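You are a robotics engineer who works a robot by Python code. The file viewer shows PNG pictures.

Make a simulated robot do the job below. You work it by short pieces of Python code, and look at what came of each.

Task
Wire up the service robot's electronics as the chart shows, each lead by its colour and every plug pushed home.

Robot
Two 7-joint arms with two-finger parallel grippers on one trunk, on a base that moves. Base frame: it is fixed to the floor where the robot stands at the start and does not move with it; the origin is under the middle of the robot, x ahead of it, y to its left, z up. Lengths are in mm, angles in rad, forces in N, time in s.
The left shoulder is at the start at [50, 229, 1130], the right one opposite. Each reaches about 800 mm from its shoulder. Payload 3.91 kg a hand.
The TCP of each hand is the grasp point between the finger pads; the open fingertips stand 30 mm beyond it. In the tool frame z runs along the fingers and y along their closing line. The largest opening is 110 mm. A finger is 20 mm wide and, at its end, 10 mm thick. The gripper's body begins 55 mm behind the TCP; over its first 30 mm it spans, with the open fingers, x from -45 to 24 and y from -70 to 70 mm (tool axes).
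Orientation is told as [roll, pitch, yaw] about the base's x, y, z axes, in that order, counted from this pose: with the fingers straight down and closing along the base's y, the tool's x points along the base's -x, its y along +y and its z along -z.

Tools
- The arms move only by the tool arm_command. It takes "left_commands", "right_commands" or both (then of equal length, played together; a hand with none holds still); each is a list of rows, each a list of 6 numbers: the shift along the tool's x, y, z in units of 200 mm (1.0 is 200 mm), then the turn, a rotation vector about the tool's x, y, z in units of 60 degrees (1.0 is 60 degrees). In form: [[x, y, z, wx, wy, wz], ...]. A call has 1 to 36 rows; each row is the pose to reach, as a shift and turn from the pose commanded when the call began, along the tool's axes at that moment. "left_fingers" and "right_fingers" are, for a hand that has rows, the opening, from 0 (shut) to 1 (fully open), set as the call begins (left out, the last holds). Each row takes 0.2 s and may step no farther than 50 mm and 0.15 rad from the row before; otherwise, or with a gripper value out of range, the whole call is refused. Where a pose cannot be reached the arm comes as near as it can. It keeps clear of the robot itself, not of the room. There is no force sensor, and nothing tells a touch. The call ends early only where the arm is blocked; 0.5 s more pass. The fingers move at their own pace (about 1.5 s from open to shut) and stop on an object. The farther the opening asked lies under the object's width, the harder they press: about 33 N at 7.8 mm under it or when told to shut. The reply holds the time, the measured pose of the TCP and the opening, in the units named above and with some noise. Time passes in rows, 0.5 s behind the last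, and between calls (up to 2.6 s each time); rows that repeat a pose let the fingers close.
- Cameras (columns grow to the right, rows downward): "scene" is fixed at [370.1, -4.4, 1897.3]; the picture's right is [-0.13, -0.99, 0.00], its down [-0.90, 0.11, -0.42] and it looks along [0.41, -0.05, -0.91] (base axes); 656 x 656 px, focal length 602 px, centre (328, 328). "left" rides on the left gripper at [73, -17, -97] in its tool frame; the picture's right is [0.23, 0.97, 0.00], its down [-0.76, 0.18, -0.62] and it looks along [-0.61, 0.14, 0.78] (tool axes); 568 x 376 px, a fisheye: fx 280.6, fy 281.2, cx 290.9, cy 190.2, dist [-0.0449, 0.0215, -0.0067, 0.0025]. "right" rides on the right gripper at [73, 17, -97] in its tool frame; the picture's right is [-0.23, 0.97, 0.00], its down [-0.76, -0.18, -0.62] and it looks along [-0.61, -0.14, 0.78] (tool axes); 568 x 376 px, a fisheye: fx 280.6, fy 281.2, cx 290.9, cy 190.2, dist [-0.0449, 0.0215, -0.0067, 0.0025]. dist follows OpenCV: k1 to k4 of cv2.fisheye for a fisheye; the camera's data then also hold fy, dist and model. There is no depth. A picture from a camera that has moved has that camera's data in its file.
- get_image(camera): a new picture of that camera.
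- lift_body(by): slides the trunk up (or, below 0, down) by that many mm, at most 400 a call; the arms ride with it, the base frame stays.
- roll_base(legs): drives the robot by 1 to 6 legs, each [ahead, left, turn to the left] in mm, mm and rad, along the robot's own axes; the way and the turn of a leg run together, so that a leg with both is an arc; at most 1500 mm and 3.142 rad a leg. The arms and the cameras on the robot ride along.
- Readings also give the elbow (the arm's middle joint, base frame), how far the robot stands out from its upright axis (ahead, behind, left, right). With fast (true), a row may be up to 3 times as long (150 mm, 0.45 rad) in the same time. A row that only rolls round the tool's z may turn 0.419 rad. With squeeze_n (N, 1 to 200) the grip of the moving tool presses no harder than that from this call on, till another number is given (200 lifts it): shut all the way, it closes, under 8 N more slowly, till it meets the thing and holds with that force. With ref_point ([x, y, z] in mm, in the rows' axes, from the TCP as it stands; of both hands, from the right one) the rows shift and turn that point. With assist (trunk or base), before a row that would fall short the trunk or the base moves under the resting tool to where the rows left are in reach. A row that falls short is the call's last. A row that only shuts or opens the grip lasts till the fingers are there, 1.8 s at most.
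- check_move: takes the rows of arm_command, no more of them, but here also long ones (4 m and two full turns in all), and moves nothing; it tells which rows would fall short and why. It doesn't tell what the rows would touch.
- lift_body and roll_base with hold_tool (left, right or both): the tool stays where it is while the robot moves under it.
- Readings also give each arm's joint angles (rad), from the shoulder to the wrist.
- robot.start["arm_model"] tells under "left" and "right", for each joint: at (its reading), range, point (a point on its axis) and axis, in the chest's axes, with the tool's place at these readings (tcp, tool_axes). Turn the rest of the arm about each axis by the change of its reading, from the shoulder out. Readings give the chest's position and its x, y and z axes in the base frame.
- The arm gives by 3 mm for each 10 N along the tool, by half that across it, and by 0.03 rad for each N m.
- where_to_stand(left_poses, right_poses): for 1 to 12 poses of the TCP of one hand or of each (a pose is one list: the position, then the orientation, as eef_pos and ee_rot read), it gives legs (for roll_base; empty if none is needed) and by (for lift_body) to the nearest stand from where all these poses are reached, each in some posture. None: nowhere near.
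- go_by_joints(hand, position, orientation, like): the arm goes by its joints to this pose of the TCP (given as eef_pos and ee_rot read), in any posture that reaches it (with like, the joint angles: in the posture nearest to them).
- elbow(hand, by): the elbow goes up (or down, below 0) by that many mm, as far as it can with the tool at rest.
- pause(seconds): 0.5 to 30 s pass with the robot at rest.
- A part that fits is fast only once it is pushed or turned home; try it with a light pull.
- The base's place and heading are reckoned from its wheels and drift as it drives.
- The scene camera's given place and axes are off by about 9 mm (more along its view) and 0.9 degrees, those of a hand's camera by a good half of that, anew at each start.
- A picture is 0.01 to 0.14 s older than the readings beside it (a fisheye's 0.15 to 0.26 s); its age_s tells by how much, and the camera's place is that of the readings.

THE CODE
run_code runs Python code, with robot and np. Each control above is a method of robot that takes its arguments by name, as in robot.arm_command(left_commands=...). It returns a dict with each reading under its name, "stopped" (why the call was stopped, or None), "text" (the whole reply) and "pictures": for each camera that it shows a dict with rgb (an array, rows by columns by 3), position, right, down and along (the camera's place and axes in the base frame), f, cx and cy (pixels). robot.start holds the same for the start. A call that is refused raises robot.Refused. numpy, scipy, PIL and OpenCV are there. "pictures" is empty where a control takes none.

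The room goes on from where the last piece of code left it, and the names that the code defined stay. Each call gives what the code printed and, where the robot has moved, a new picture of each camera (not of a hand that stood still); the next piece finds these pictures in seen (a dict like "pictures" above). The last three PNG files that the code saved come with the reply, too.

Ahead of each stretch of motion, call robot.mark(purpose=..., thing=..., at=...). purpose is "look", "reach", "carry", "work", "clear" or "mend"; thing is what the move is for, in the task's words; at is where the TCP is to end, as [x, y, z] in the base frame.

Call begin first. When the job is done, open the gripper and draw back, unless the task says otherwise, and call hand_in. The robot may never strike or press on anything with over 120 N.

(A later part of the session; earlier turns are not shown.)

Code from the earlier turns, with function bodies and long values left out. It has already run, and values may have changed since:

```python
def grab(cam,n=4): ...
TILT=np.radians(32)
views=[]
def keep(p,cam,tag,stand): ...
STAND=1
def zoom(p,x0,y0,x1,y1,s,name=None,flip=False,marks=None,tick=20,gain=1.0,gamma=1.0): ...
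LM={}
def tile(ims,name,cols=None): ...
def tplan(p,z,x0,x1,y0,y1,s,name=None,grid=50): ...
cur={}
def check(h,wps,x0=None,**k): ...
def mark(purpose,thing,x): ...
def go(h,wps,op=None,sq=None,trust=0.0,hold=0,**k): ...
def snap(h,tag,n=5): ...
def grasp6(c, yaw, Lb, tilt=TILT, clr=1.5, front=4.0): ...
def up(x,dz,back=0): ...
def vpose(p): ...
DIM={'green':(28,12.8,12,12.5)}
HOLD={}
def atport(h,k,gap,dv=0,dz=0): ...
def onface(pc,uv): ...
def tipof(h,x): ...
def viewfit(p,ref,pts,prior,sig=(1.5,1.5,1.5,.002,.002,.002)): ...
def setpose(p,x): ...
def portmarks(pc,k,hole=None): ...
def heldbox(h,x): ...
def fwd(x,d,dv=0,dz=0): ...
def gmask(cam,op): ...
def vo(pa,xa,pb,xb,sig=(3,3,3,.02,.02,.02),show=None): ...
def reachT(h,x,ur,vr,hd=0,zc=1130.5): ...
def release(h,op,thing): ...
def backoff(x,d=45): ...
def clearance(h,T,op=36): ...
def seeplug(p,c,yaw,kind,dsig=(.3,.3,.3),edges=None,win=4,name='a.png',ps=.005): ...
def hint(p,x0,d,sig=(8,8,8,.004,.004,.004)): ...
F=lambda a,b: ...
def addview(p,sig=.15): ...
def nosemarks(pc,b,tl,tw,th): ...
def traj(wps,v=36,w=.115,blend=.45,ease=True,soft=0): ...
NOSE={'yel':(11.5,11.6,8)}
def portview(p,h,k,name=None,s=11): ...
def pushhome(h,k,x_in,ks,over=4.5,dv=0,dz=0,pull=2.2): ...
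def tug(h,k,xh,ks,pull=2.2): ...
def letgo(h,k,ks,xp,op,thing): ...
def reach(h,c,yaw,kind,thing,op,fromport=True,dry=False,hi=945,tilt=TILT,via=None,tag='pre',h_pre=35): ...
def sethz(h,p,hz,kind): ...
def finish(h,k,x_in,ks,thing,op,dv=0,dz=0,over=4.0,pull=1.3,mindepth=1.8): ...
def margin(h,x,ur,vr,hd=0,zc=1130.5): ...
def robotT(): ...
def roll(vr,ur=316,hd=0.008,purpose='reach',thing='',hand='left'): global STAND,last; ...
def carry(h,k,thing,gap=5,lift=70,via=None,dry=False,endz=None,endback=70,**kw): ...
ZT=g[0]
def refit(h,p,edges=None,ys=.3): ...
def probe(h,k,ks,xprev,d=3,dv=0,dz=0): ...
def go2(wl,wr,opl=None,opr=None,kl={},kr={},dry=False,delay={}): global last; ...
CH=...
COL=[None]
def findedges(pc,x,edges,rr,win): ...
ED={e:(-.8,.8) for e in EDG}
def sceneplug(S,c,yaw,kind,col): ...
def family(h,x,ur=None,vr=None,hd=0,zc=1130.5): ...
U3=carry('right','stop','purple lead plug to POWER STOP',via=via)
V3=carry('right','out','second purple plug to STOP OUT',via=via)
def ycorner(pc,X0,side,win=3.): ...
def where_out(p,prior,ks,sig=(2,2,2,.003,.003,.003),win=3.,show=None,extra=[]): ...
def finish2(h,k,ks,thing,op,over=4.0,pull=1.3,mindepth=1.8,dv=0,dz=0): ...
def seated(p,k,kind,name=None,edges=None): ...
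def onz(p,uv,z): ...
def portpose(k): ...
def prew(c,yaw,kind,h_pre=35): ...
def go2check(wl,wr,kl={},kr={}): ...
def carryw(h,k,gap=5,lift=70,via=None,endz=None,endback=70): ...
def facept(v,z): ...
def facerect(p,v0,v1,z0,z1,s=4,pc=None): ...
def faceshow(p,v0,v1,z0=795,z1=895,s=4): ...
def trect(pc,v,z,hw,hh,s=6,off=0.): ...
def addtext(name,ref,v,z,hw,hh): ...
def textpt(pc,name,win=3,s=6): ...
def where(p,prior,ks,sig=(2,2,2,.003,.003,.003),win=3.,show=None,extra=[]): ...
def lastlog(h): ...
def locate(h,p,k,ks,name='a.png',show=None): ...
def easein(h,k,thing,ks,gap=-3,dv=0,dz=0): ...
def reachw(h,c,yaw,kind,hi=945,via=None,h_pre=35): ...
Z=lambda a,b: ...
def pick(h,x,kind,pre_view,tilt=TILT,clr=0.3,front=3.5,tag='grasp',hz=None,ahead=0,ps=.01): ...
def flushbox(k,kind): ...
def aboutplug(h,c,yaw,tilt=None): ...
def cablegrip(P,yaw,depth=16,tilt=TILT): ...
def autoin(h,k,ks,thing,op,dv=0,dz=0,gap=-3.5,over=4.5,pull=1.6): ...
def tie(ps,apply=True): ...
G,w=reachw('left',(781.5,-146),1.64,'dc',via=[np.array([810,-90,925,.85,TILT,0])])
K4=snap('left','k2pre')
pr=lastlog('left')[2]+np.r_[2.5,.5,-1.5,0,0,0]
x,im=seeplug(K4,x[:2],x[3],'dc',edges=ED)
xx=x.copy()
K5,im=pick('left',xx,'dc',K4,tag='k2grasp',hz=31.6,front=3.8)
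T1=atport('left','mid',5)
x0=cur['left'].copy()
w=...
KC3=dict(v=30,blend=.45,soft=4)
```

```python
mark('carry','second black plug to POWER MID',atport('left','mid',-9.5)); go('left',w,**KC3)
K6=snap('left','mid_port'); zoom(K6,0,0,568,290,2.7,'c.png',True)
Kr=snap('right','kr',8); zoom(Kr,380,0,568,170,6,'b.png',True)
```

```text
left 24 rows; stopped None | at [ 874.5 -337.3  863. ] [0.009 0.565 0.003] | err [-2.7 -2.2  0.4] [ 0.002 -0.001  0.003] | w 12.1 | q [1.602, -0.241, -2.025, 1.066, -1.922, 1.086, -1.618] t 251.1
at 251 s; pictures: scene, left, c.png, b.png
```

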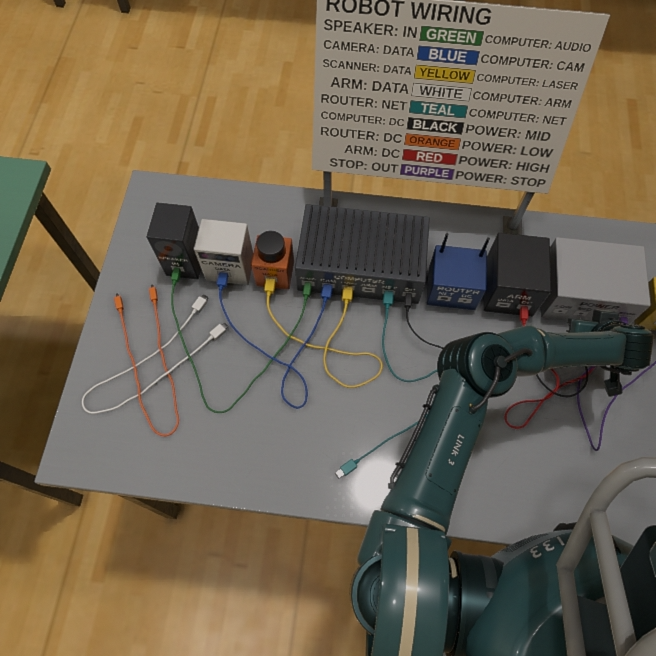

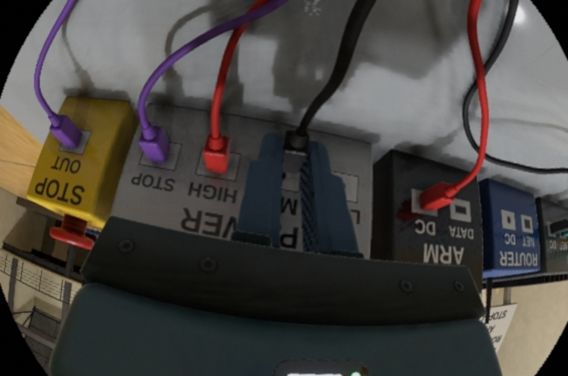

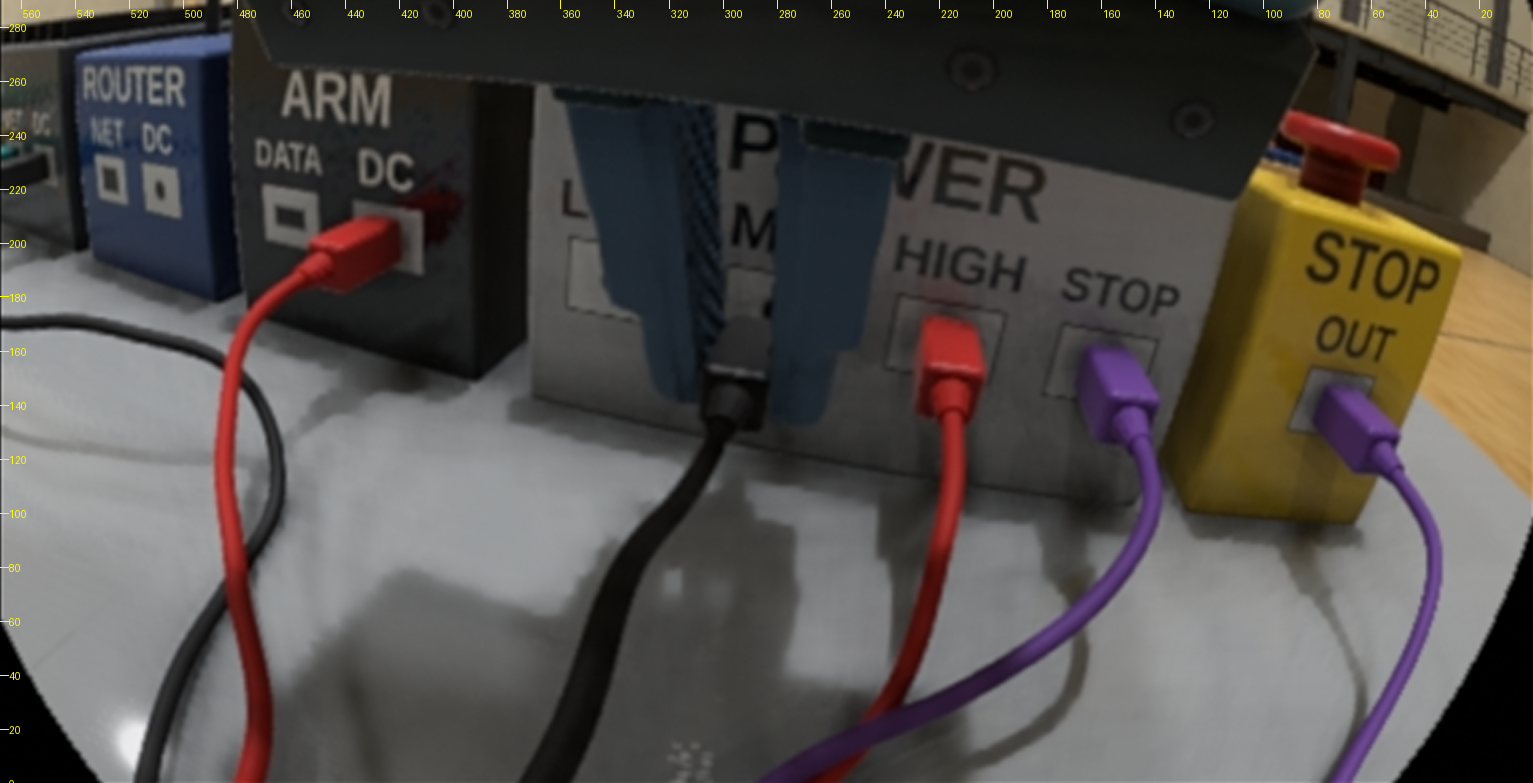

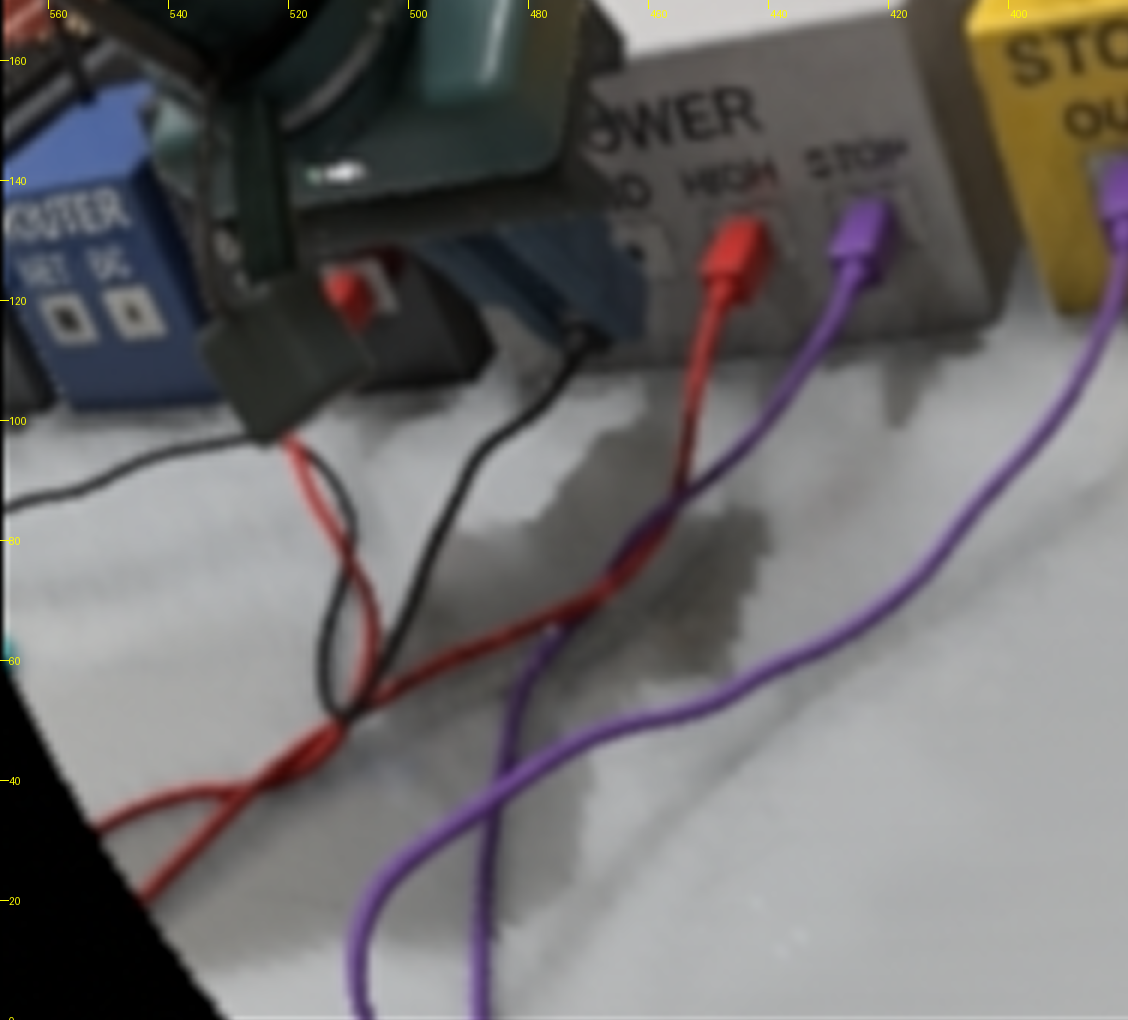

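```python
addtext('high',U3,-374.6,856.5,15,6); addtext('stopT',V3,-414.7,856.5,15,6); addtext('outT',U3,-489.9,856.5,13,6)
addtext('lowT',U3,-294.4,856.5,14,6); addtext('midT',U3,-334.5,856.5,12,6)
KS=['adata','rdc','#high','#stopT','#outT']
xl=locate('left',K6,'mid',KS)
```

```text
mid_port [ 875.27 -334.13  861.46] [0.0088 0.5657 0.0021] d [ 1.5   3.65 -0.34] high[0.92] e0.2,0.2 stopT[0.91] e-0.2,-0.2 outT[0.19] e-0.8,-0.1 adata(25.8x18.4) e-0.2,-0.0 rdc(25.8x18.6) e0.2,0.0
mid_port [ 875.83 -334.19  861.32] [0.0114 0.5657 0.0026] d [ 0.56 -0.06 -0.13] high[0.93] e0.1,0.1 stopT[0.98] e-0.0,-0.2 outT[0.97] e-0.0,0.1 adata(25.7x18.2) e-0.1,-0.0 rdc(25.7x18.5) e0.1,0.0
tip-port [-6.32  1.1  -1.24]
at 251 s; pictures: a.png
```

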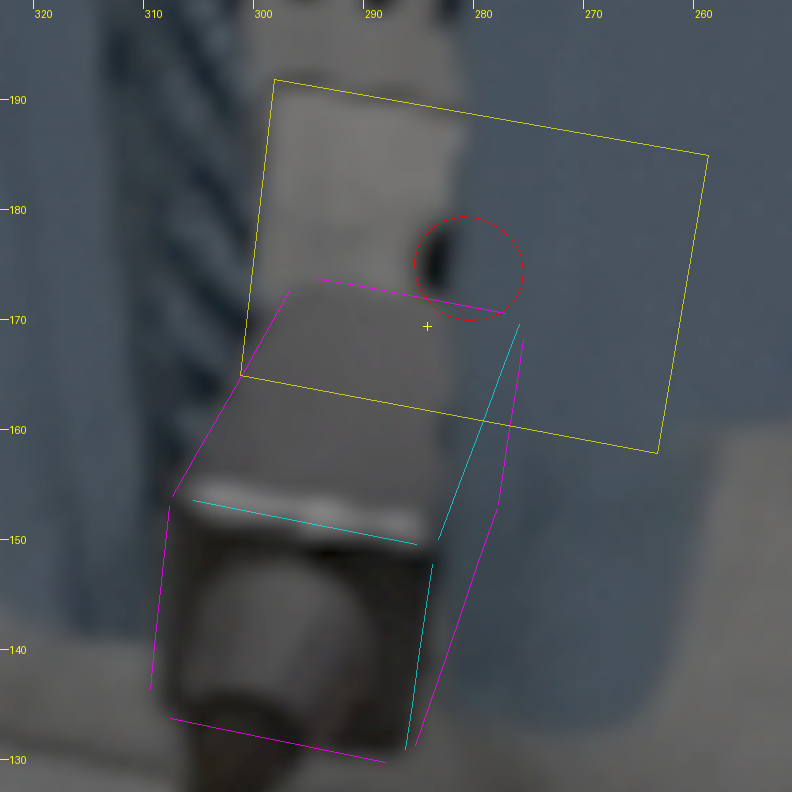

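```python
def autoin(h,k,ks,thing,op,dv=0,dz=0,gap=-4,over=4.5,pull=1.7):
    p,xi=easein(h,k,thing,ks,gap=gap,dv=dv,dz=dz)
    e=tipof(h,xi)-LM['P_'+k]-[0,dv,dz]
    if e[0]>1.9 and abs(e[1])<.9 and abs(e[2])<.9:
        cur[h][0]=xi[0]+.2*(cur[h][0]-xi[0])
        return finish(h,k,xi,ks,thing,op,dv=-.5*e[1],dz=-.5*e[2],over=over,pull=pull),xi
    portview(p,h,k,'a.png'); return None,xi
ok,xi=autoin('left','mid',KS,'second black plug into POWER MID',26,dv=.15); print(ok)
```

```text
left 7 rows; stopped None | at [ 882.9 -336.9  865.3] [0.008 0.562 0.001] | err [-3.2 -2.   2.7] [ 0.001 -0.004  0.001] | w 12.1 | q [1.595, -0.248, -2.018, 1.025, -1.909, 1.075, -1.656] t 252.6
mid_in [ 883.46 -335.48  862.51] [0.009  0.564  0.0017] d [-1.07  0.4  -1.43] high[0.90] e0.1,0.1 stopT[0.98] e-0.0,-0.2 outT[0.97] e-0.0,0.0 adata(25.6x18.1) e-0.1,-0.0 rdc(25.7x18.5) e0.1,0.0
tip-port [ 1.27 -0.3  -0.13] off aim [-2.68  -0.597 -0.056  0.002 -0.002  0.002]
None
at 253 s; pictures: scene, left, a.png
```

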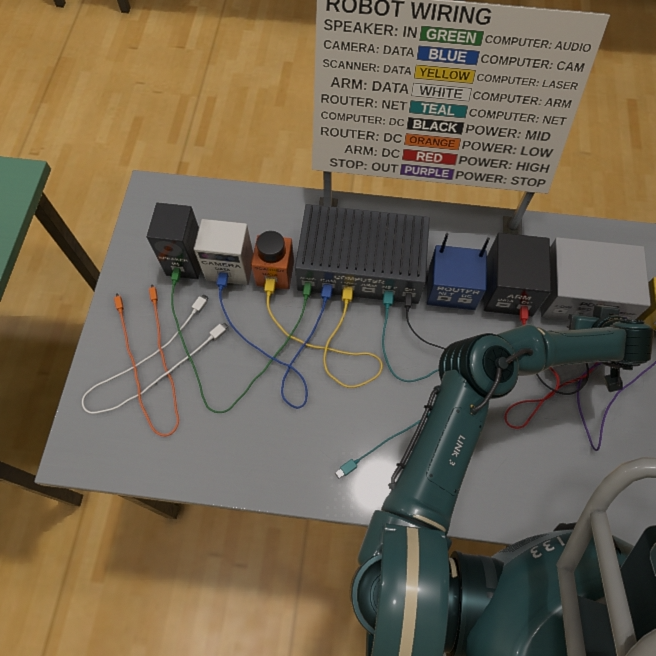

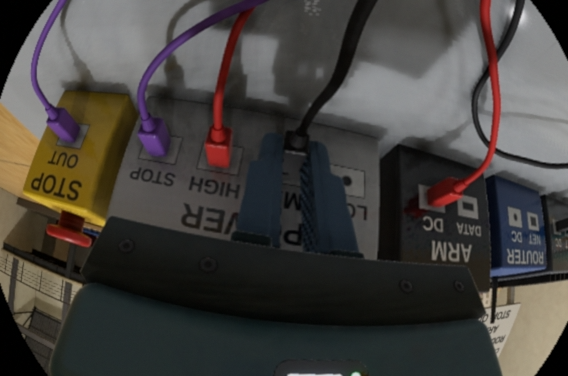

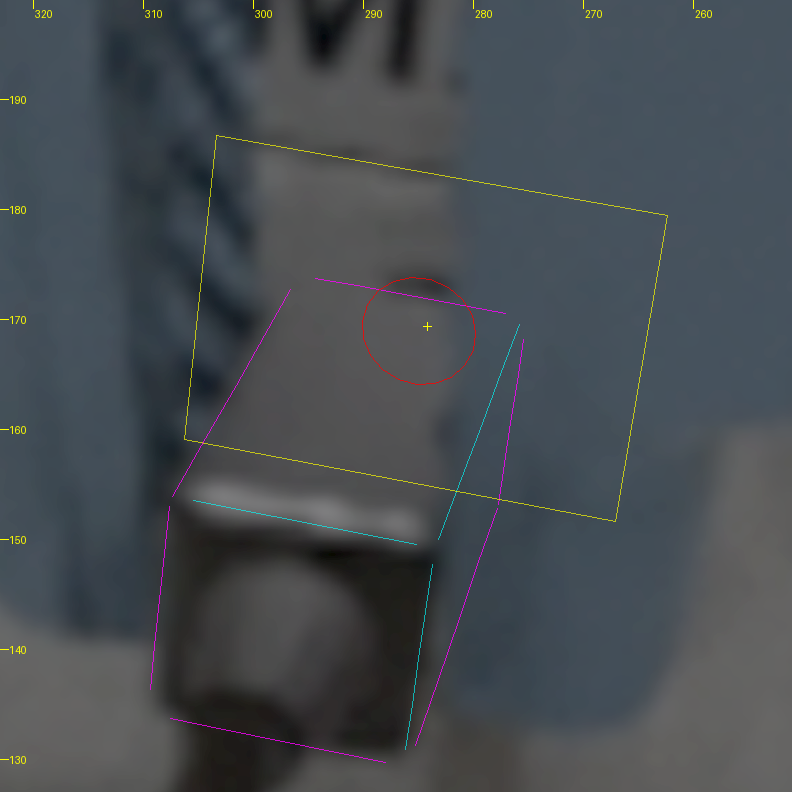

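```python
p,xi2=probe('left','mid',KS,xi,d=2.5,dv=.3)
portview(p,'left','mid','a.png')
```

```text
left 5 rows; stopped None | at [ 884.5 -336.6  864.3] [0.008 0.56  0.001] | err [-4.1 -2.   1.7] [ 0.001 -0.006  0.001] | w 12.1 | q [1.59, -0.253, -2.016, 1.005, -1.904, 1.073, -1.672] t 253.7
mid_probe [ 885.67 -335.44  862.45] [0.0079 0.5647 0.0009] d [ 0.46  0.02 -0.05] high[0.88] e0.1,0.1 stopT[0.98] e-0.0,-0.2 outT[0.98] e-0.0,0.1 adata(25.7x18.1) e-0.1,-0.0 rdc(25.7x18.5) e0.1,0.0
tip-port [ 3.5  -0.33 -0.15] moved [ 2.206  0.031 -0.051 -0.001  0.001 -0.001] off aim [-2.972 -0.884 -0.107  0.001 -0.001  0.001]
at 254 s; pictures: scene, a.png
```

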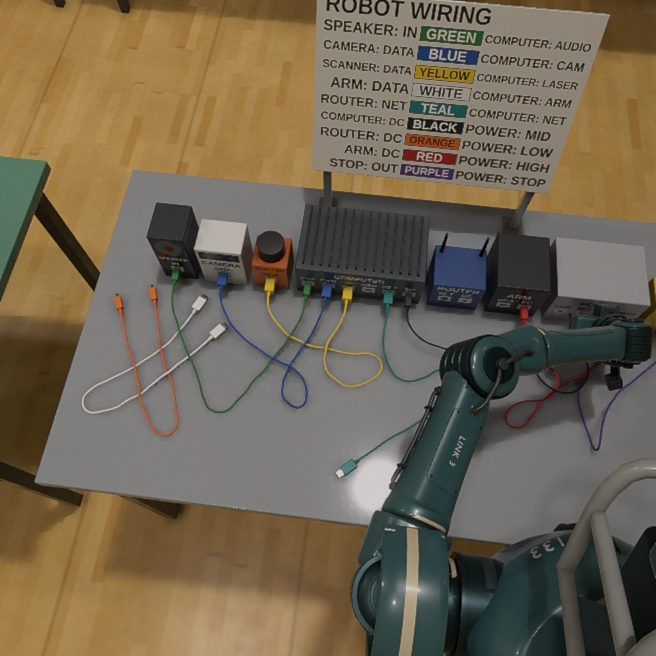

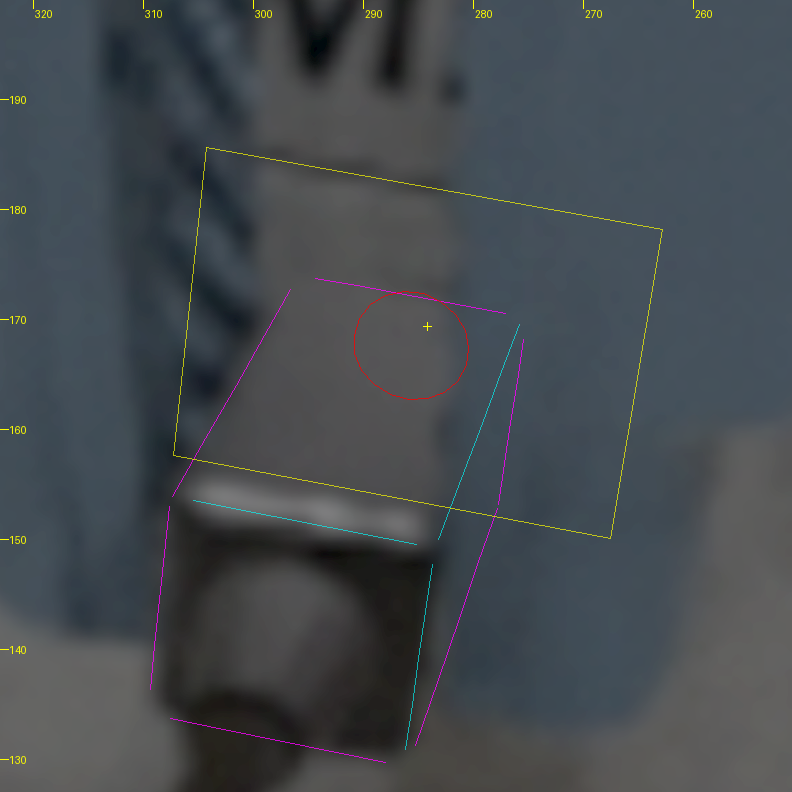

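```python
cur['left']=xi2.copy()
ok=finish('left','mid',xi2,KS,'second black plug in POWER MID',26,dv=.15,over=4.5,pull=1.7)
print(ok)
```

```text
left 6 rows; stopped None | at [ 892.9 -337.2  864.4] [0.007 0.554 0.002] | err [-3.2 -2.   1.9] [-0.001 -0.011  0.001] | w 12.1 | q [1.58, -0.264, -2.009, 0.956, -1.885, 1.068, -1.717] t 255.0
mid_home [ 892.42 -335.4   862.56] [0.0083 0.5656 0.0017] d [0.75 0.01 0.11] high[0.86] e0.1,0.1 stopT[0.98] e-0.0,-0.2 outT[0.97] e-0.0,0.1 adata(25.6x18.3) e-0.1,-0.0 rdc(25.8x18.4) e0.1,-0.0
HOME tip-port [10.27 -0.25 -0.01] held back [ 3.747  0.177 -0.109 -0.    -0.001 -0.001]
left 4 rows; stopped None | at [ 892.7 -337.3  864.1] [ 0.005  0.561 -0.001] | err [ 2.  -2.   1.6] [-0.003 -0.004 -0.002] | w 12.1 | q [1.583, -0.26, -2.014, 0.97, -1.897, 1.066, -1.698] t 255.9
mid_pull [ 892.33 -335.4   862.48] [0.0086 0.5666 0.0015] d [-0.09 -0.01 -0.08] high[0.87] e0.1,0.1 stopT[0.98] e-0.0,-0.2 outT[0.97] e-0.0,0.1 adata(25.6x18.3) e-0.1,0.0 rdc(25.7x18.5) e0.1,0.0
PULL tip-port [10.21 -0.25 -0.05] moved [-0.06 -0.   -0.04] cmd-actual [-1.612  0.144 -0.027 -0.001 -0.002 -0.001]
left 1 rows; stopped None | at [ 892.  -335.3  863.3] [ 0.005  0.561 -0.001] | err [ 1.3 -0.   0.8] [-0.003 -0.004 -0.002] | w 25.9 | q [1.585, -0.255, -2.014, 0.976, -1.897, 1.066, -1.698] t 256.6
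mid_free [ 893.93 -333.47  862.68] [0.0096 0.5659 0.0011] d [3.21 1.79 0.23] high[0.70] e0.2,0.2 stopT[0.98] e0.1,-0.1 outT[0.97] e-0.1,0.1 adata(25.6x18.3) e-0.1,0.0 rdc(25.8x18.5) e0.1,-0.0
sprang [ 1.595  1.933  0.201  0.001 -0.001 -0.   ]
True
at 257 s; pictures: scene, left, a.png
```

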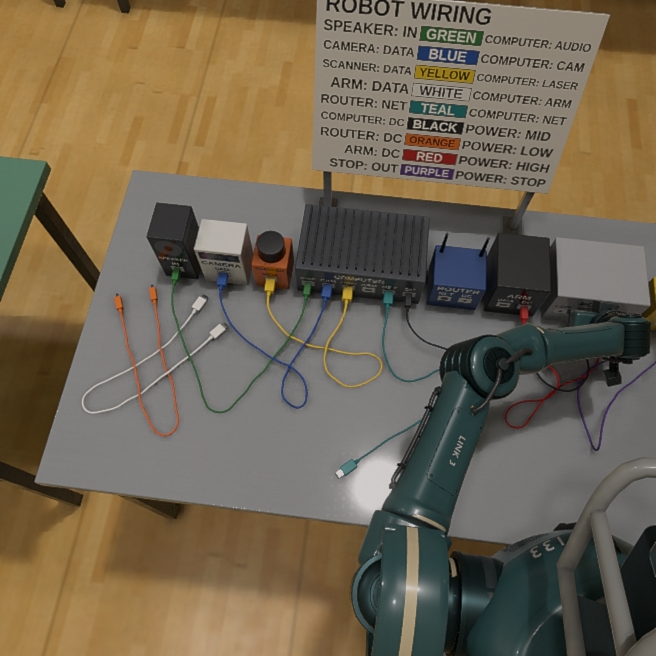

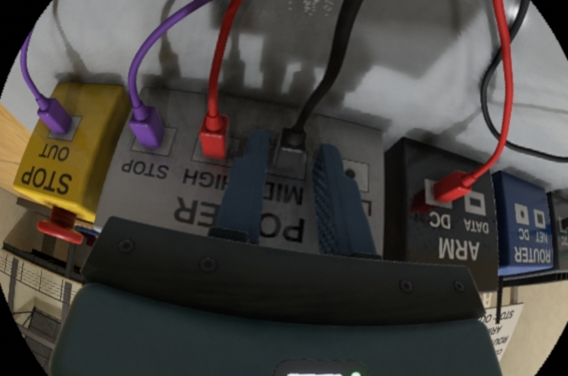

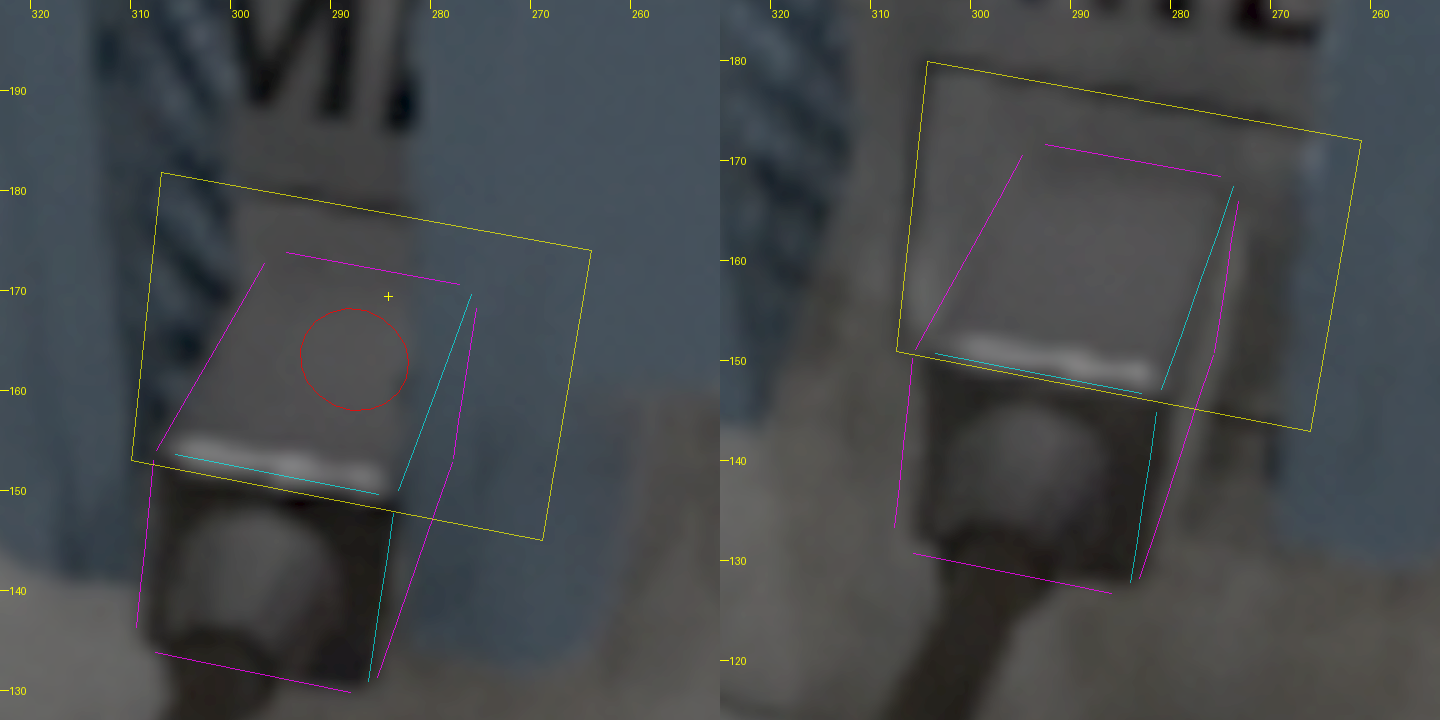

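```python
S=keep(grab('scene',6),'scene','S',STAND)
DIM['white']=DIM['blue']; NOSE['white']=NOSE['blue']
print(CH.keys(), DIM)
PL={}
for nm,c,yaw,kind,col in [('tealB',(576,78),133,'teal','teal'),('wA',(865,420),-26,'white','white'),('wB',(808,372),-38,'white','white'),('oA',(844,581),24,'dc','or'),('oB',(873,517),24,'dc','or')]:
    try:
        cc,yy=sceneplug(S,c,np.radians(yaw),kind,col); PL[nm]=(cc,yy,kind); print(nm,cc.round(1),np.degrees(yy).round(1))
    except Exception as e: print(nm,e)
tplan(S,ZT+4,480,940,-300,660,1.5,'a.png',50)
for nm,(cc,yy,kind) in PL.items():
    G=grasp6(cc,yy,28)
    print(nm,[ (vr,margin('left',G,318,vr)) for vr in(-60,-20,20,60,100,140)])
def portpose(k): return np.r_[LM['P_'+k]+[-28,0,25.5],0.007,TILT,0]
for k in ['rnet','rdc','adata','carm','low']:
    print(k,'L',[ (vr,margin('left',portpose(k),318,vr)) for vr in(-60,-20,20,60,100,140)])
    print(k,'R',[ (vr,margin('right',portpose(k),318,vr)) for vr in(-60,-20,20,60,100,140)])
```

```text
dict_keys(['blue', 'teal', 'pur', 'red', 'or', 'green', 'yel']) {'green': (28, 12.8, 12, 12.5), 'yel': (28, 18, 12, 12), 'dc': (28, 12.5, 12, 9.5), 'blue': (28, 18, 12, 9), 'pur': (28, 12.8, 12, 12.5), 'teal': (28, 18, 12, 12), 'white': (28, 18, 12, 9)}
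tealB [576.2  77.7] 134.0
wA [860.8 416.6] -22.0
wB [806.1 367.4] -37.2
oA [839.7 577. ] 27.1
oB [868.5 513. ] 22.8
tealB [(-60, '0.4(364)'), (-20, '0.4(384)'), (20, '0.4(408)'), (60, '0.4(434)'), (100, '0.3(462)'), (140, '0.2(492)')]
wA [(-60, '  x(502)'), (-20, '  x(480)'), (20, '  x(461)'), (60, '0.1(444)'), (100, '0.2(430)'), (140, '0.4(420)')]
wB [(-60, '  x(459)'), (-20, '  x(437)'), (20, '  x(417)'), (60, '  x(401)'), (100, '0.1(388)'), (140, '0.3(379)')]
oA [(-60, '0.3(531)'), (-20, '0.4(505)'), (20, '0.4(481)'), (60, '0.4(459)'), (100, '0.4(440)'), (140, '0.4(424)')]
oB [(-60, '0.4(514)'), (-20, '0.4(492)'), (20, '0.4(472)'), (60, '0.4(455)'), (100, '0.4(440)'), (140, '0.4(429)')]
rnet L [(-60, '0.4(498)'), (-20, '0.4(518)'), (20, '0.3(541)'), (60, '0.1(565)'), (100, '  x(591)'), (140, '  .(619)')]
rnet R [(-60, '0.4(489)'), (-20, '0.4(472)'), (20, '0.4(459)'), (60, '0.4(448)'), (100, '0.4(441)'), (140, '0.4(438)')]
rdc L [(-60, '0.4(519)'), (-20, '0.3(541)'), (20, '0.1(566)'), (60, '  x(592)'), (100, '  .(619)'), (140, '  .(648)')]
rdc R [(-60, '0.4(473)'), (-20, '0.4(459)'), (20, '0.4(448)'), (60, '0.4(441)'), (100, '0.4(438)'), (140, '0.4(438)')]
adata L [(-60, '0.1(563)'), (-20, '  x(589)'), (20, '  .(616)'), (60, '  .(645)'), (100, '  .(675)'), (140, '  .(706)')]
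adata R [(-60, '0.4(450)'), (-20, '0.4(443)'), (20, '0.4(439)'), (60, '0.4(438)'), (100, '0.4(442)'), (140, '0.4(448)')]
carm L [(-60, '0.4(445)'), (-20, '0.4(455)'), (20, '0.4(467)'), (60, '0.4(483)'), (100, '0.4(502)'), (140, '0.4(523)')]
carm R [(-60, '0.1(572)'), (-20, '0.2(547)'), (20, '0.4(523)'), (60, '0.4(502)'), (100, '0.4(484)'), (140, '0.4(468)')]
low L [(-60, '  .(638)'), (-20, '  .(668)'), (20, '  .(699)'), (60, '  .(730)'), (100, '  .(763)'), (140, '  .(796)')]
low R [(-60, '0.4(439)'), (-20, '0.4(441)'), (20, '0.4(447)'), (60, '0.4(456)'), (100, '0.4(469)'), (140, '0.3(485)')]
at 257 s; pictures: a.png
```

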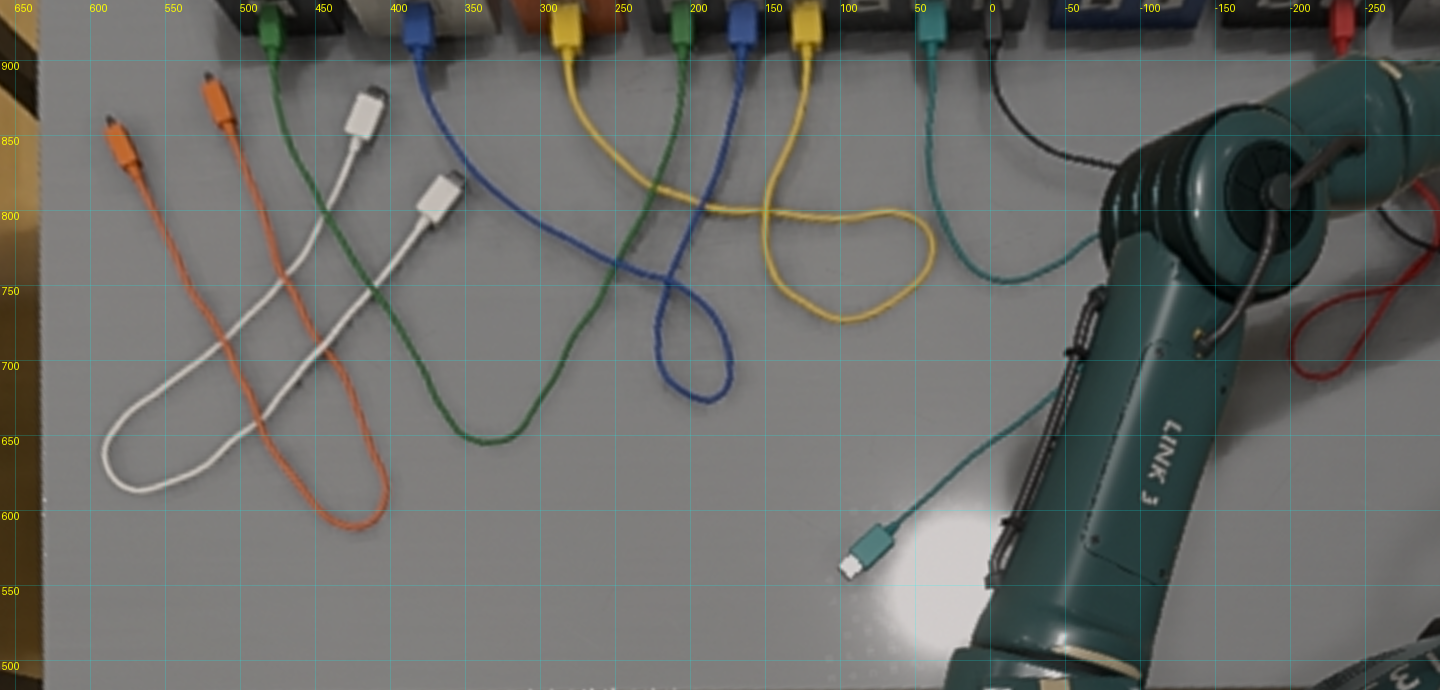

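```python
cT,yT,_=PL['tealB']
GT=grasp6(cT,yT,28); u0,v0,h0=robotT(); print(robotT())
sh=np.array([0,v0-(-20),0,0,0,0])
x0=cur['left']; b=backoff(x0,75); b[3]=x0[3]+.04
preT=up(GT,95,15)+sh
mid=(backoff(x0,100)+preT)/2; mid[2]=965
W1=[b,mid,preT]
check('left',W1); clearance('left',traj([x0]+W1),30); print(preT)
```

```text
(np.float64(318.922690671249), np.float64(-214.70593270857026), np.float64(-0.005426901072964385))
23 rows: every row is in reach
to faces [ 13  31  53  69  84  97 110 123 136 149 163 176 190 205 219 211 210 209 210 212 214 216 218] | body over table 94 | tips [ 45  66  86  98 106 112 116 120 122 123 123 123 122 120 118 116 113 110 107 103 100  98  96]
[ 596.56590185 -138.11046573  925.55126772    2.33816693    0.55850536    0.        ]
at 257 s; pictures: scene
```

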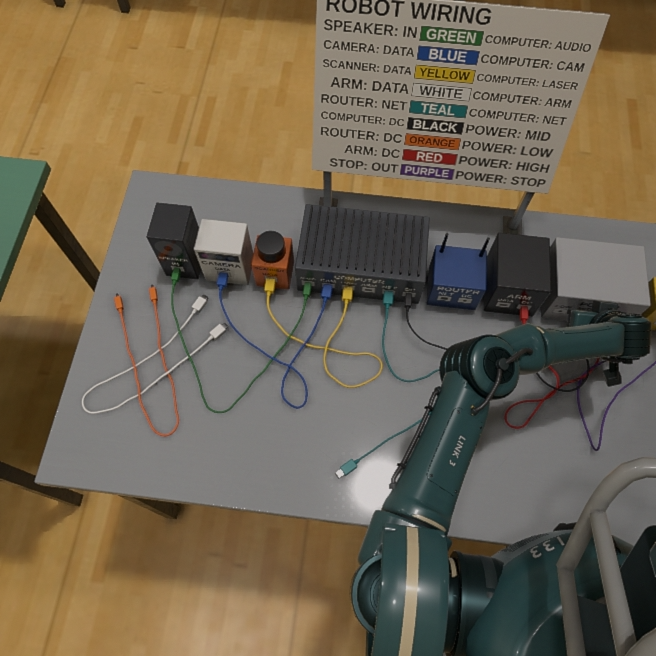

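```python
mark('reach','second teal plug',GT)
go('left',W1,op=36)
r=roll(-20,ur=318,hd=0,purpose='reach',thing='second teal plug')
S=keep(grab('scene',6),'scene','S',STAND)
tplan(S,ZT+4,480,940,-560,300,1.6,'a.png',50)
```

```text
left 23 rows; stopped None | at [ 594.4 -140.2  928.6] [ 2.334  0.557 -0.002] | err [-2.1 -2.   3. ] [-0.005 -0.002 -0.002] | w 36.0 | q [1.868, 0.223, -1.974, 1.958, -1.011, 1.555, 0.75] t 261.5
stopped None robot [320.15  -17.854   0.001] t 263.7 {'left': array([594.42138991,  58.74628747, 927.        ,   2.3345731 ,   0.555     ,   0.        ]), 'right': array([ 650.80214347, -399.0710021 ,  989.4       ,    0.00084582,    0.5530181 ,   -0.00765855])}
at 264 s; pictures: scene, right, left, a.png
```

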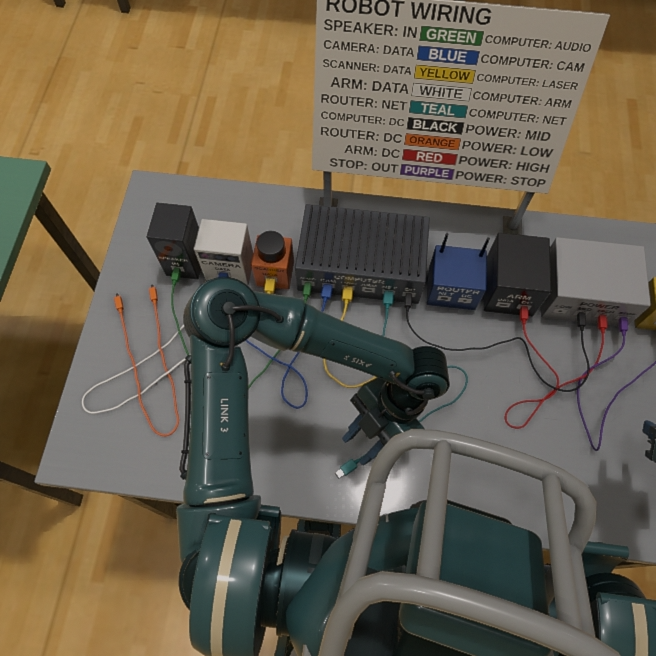

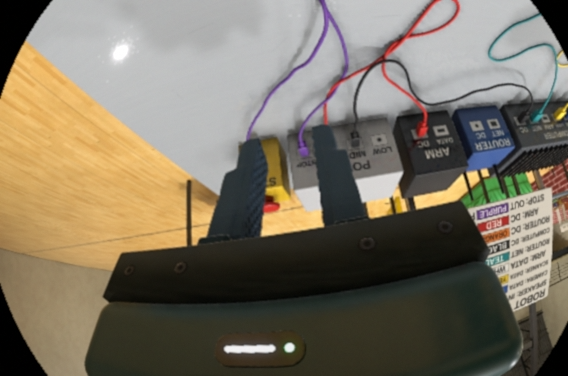

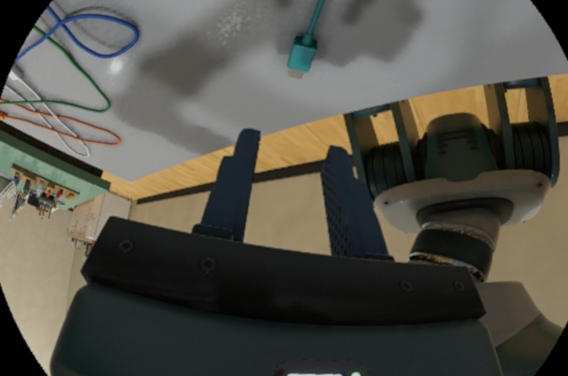

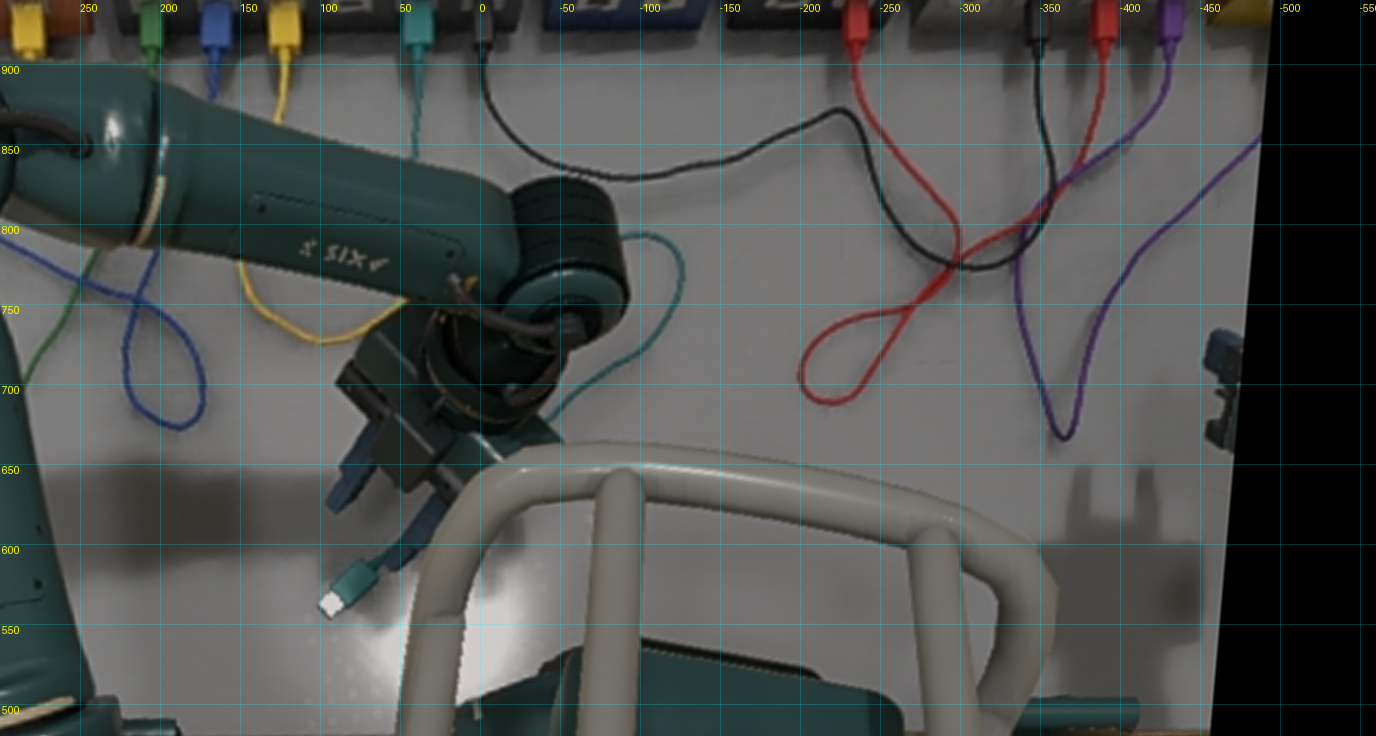

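```python
print(ED)
p=snap('left','tealB_hi'); print(vpose(p), cur['left'])
COL[0]='teal'
bx,im=seeplug(p,cT,yT,'teal',edges=ED,name=None); bx,im=seeplug(p,bx[:2],bx[3],'teal',edges=ED); im.save('a.png'); print(bx)
```

```text
{'ft': (-0.8, 0.8), 'rt': (-0.8, 0.8), 'rb': (-0.95, 0.95), 'fb': (-0.8, 0.8), 'lt': (-0.8, 0.8), 'Rt': (-0.8, 0.8), 'lb': (-0.8, 0.8), 'Rb': (-0.8, 0.8), 'rl': (-0.8, 0.8), 'rR': (-0.8, 0.8), 'fl': (-0.8, 0.8), 'fR': (-0.8, 0.8)}
[597.07288125  58.94395189 927.50589676   2.3360054    0.55292528   0.00082566] [594.42138991  58.74628747 927.           2.3345731    0.555        0.        ]
box [573.79  82.98 804.29] [ 2.333 -0.001  0.001] [27.77 17.87 11.97] | res ft:0.2 ft:0.1 rt:-0.2 rt:-0.2 rb:-0.1 rb:0.6 lt:0.2 lt:0.1 Rt:-0.2 Rt:-1.1 Rb:1.0 Rb:0.9 rl:-0.7 rl:-0.5 rR:0.2 rR:-0.2 fR:-0.1 fR:-0.2
box [573.75  83.03 804.27] [ 2.333 -0.001  0.001] [27.76 17.88 11.95] | res ft:0.2 ft:0.1 rt:-0.2 rt:-0.2 rb:-0.2 rb:0.7 lt:0.3 lt:0.1 Rt:-0.2 Rt:-1.1 Rb:1.1 Rb:0.9 rl:-0.7 rl:-0.5 rR:0.2 rR:-0.2 fR:-0.1 fR:-0.2
[573.74829161  83.02817015 804.26519731   2.33334219  -0.00103211   0.00106811  27.76183534  17.8809962   11.95395744]
at 264 s; pictures: a.png
```

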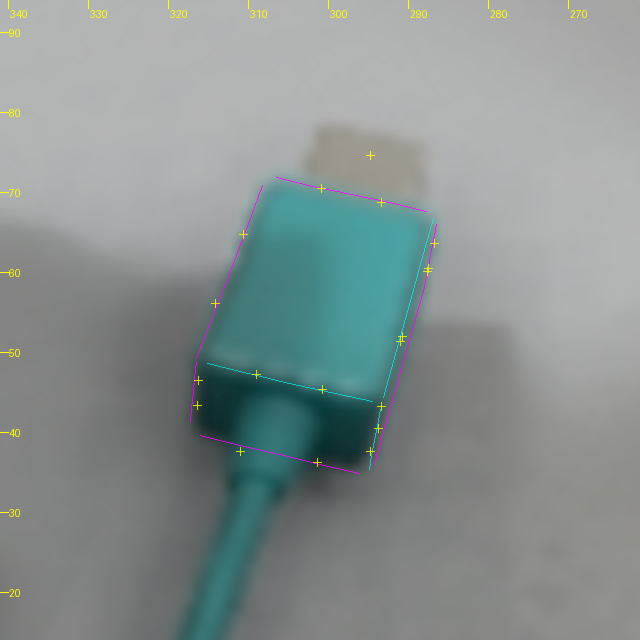

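```python
cur['left']=vpose(p).copy(); cur['left'][4:]=[TILT-.004,0]
GT=grasp6(bx[:2],bx[3],28)
mark('reach','second teal plug',GT)
go('left',[up(GT,35,8)],soft=2)
p=snap('left','tealB_pre')
bx,im=seeplug(p,bx[:2],bx[3],'teal',edges=ED,name=None); bx,im=seeplug(p,bx[:2],bx[3],'teal',edges=ED)
print([ (i,v['tag']) for i,v in enumerate(views) if v['cam']!='scene'][-70:])
im.save('a.png'); print(NOSE)
```

```text
left 6 rows; stopped None | at [587.5  66.  867.9] [ 2.335  0.558 -0.001] | err [-1.7 -0.9  2.3] [ 0.002 -0.001 -0.001] | w 36.0 | q [1.751, 0.204, -2.075, 1.958, -1.145, 1.454, 0.766] t 264.9
box [574.51  79.15 804.16] [ 2.346 -0.002  0.002] [27.62 17.85 11.71] | res ft:0.3 ft:0.1 rt:-0.2 rt:-0.2 rb:-0.3 rb:0.0 lt:0.2 lt:-0.1 Rt:-1.9 Rt:-1.3 Rb:1.5 Rb:1.6 rl:-0.2 rl:-0.0 rR:0.2 rR:-0.4 fR:-0.1 fR:0.1
box [574.56  79.11 804.2 ] [ 2.346 -0.002  0.002] [27.61 17.85 11.71] | res ft:0.3 ft:0.1 rt:-0.2 rt:-0.2 rb:-0.3 rb:-0.0 lt:0.2 lt:-0.1 Rt:-1.9 Rt:-1.3 Rb:1.5 Rb:1.6 rl:-0.2 rl:-0.0 rR:0.2 rR:-0.4 fR:-0.1 fR:0.1
[(74, 'p2grasp'), (75, 'out_port'), (76, 'out_in'), (77, 'out_home'), (78, 'out_pull'), (79, 'out_free'), (81, 'r2pre'), (82, 'b2pre'), (83, 'b2grasp'), (84, 'cam_port'), (85, 'r2pre2'), (87, 'cam_in'), (88, 'cam_probe'), (89, 'cam_home'), (90, 'cam_pull'), (91, 'cam_free'), (92, 'r2pre3'), (93, 'r2grasp'), (95, 'adc_port'), (96, 't1pre'), (97, 'adc_in'), (98, 'adc_home'), (99, 'adc_pull'), (100, 'adc_free'), (101, 't1pre2'), (102, 't1grasp'), (103, 'cnet_port'), (105, 'cnet_port2'), (106, 'm1'), (107, 'm2'), (108, 'm3'), (109, 'm4'), (110, 'm5'), (112, 'm6'), (114, 'm7'), (115, 'b3grasp'), (116, 'cam_port2'), (117, 'cam_in'), (118, 'cam_probe'), (119, 'cam_home'), (120, 'cam_pull'), (121, 'cam_free'), (123, 't2pre'), (124, 't2grasp'), (125, 'cnet_port3'), (126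, 'cnet_in'), (127, 'cnet_home'), (128, 'cnet_pull'), (129, 'cnet_free'), (131, 'k0'), (132, 'k0r'), (133, 'k1pre'), (134, 'k1grasp'), (135, 'cdc_port'), (136, 'cdc_in'), (137, 'cdc_home'), (138, 'cdc_pull'), (139, 'cdc_free'), (141, 'kr'), (142, 'k2pre'), (143, 'k2grasp'), (144, 'mid_port'), (145, 'kr'), (146, 'mid_in'), (147, 'mid_probe'), (148, 'mid_home'), (149, 'mid_pull'), (150, 'mid_free'), (153, 'tealB_hi'), (154, 'tealB_pre')]
{'yel': (11.5, 11.6, 8), 'blue': (9, 12, 4.5), 'teal': (11.5, 11.6, 8), 'white': (9, 12, 4.5)}
at 265 s; pictures: scene, left, a.png
```

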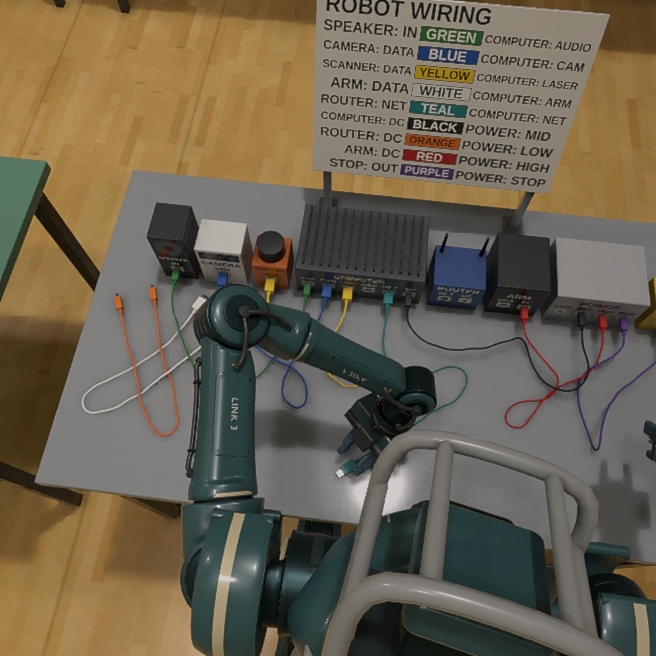

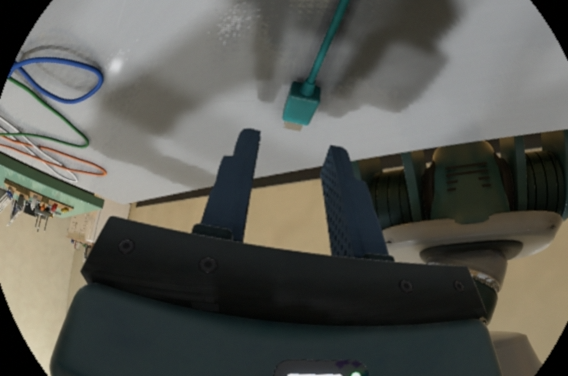

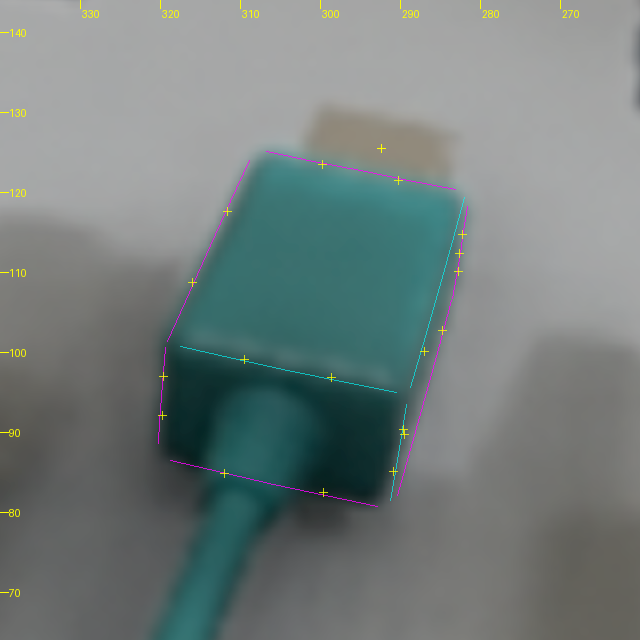

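```python
ims=[zoom(views[i],250,60,350,170,6,None,True) for i in (101,123,154)]
tile(ims,'a.png')
```

```text
at 265 s; pictures: a.png
```

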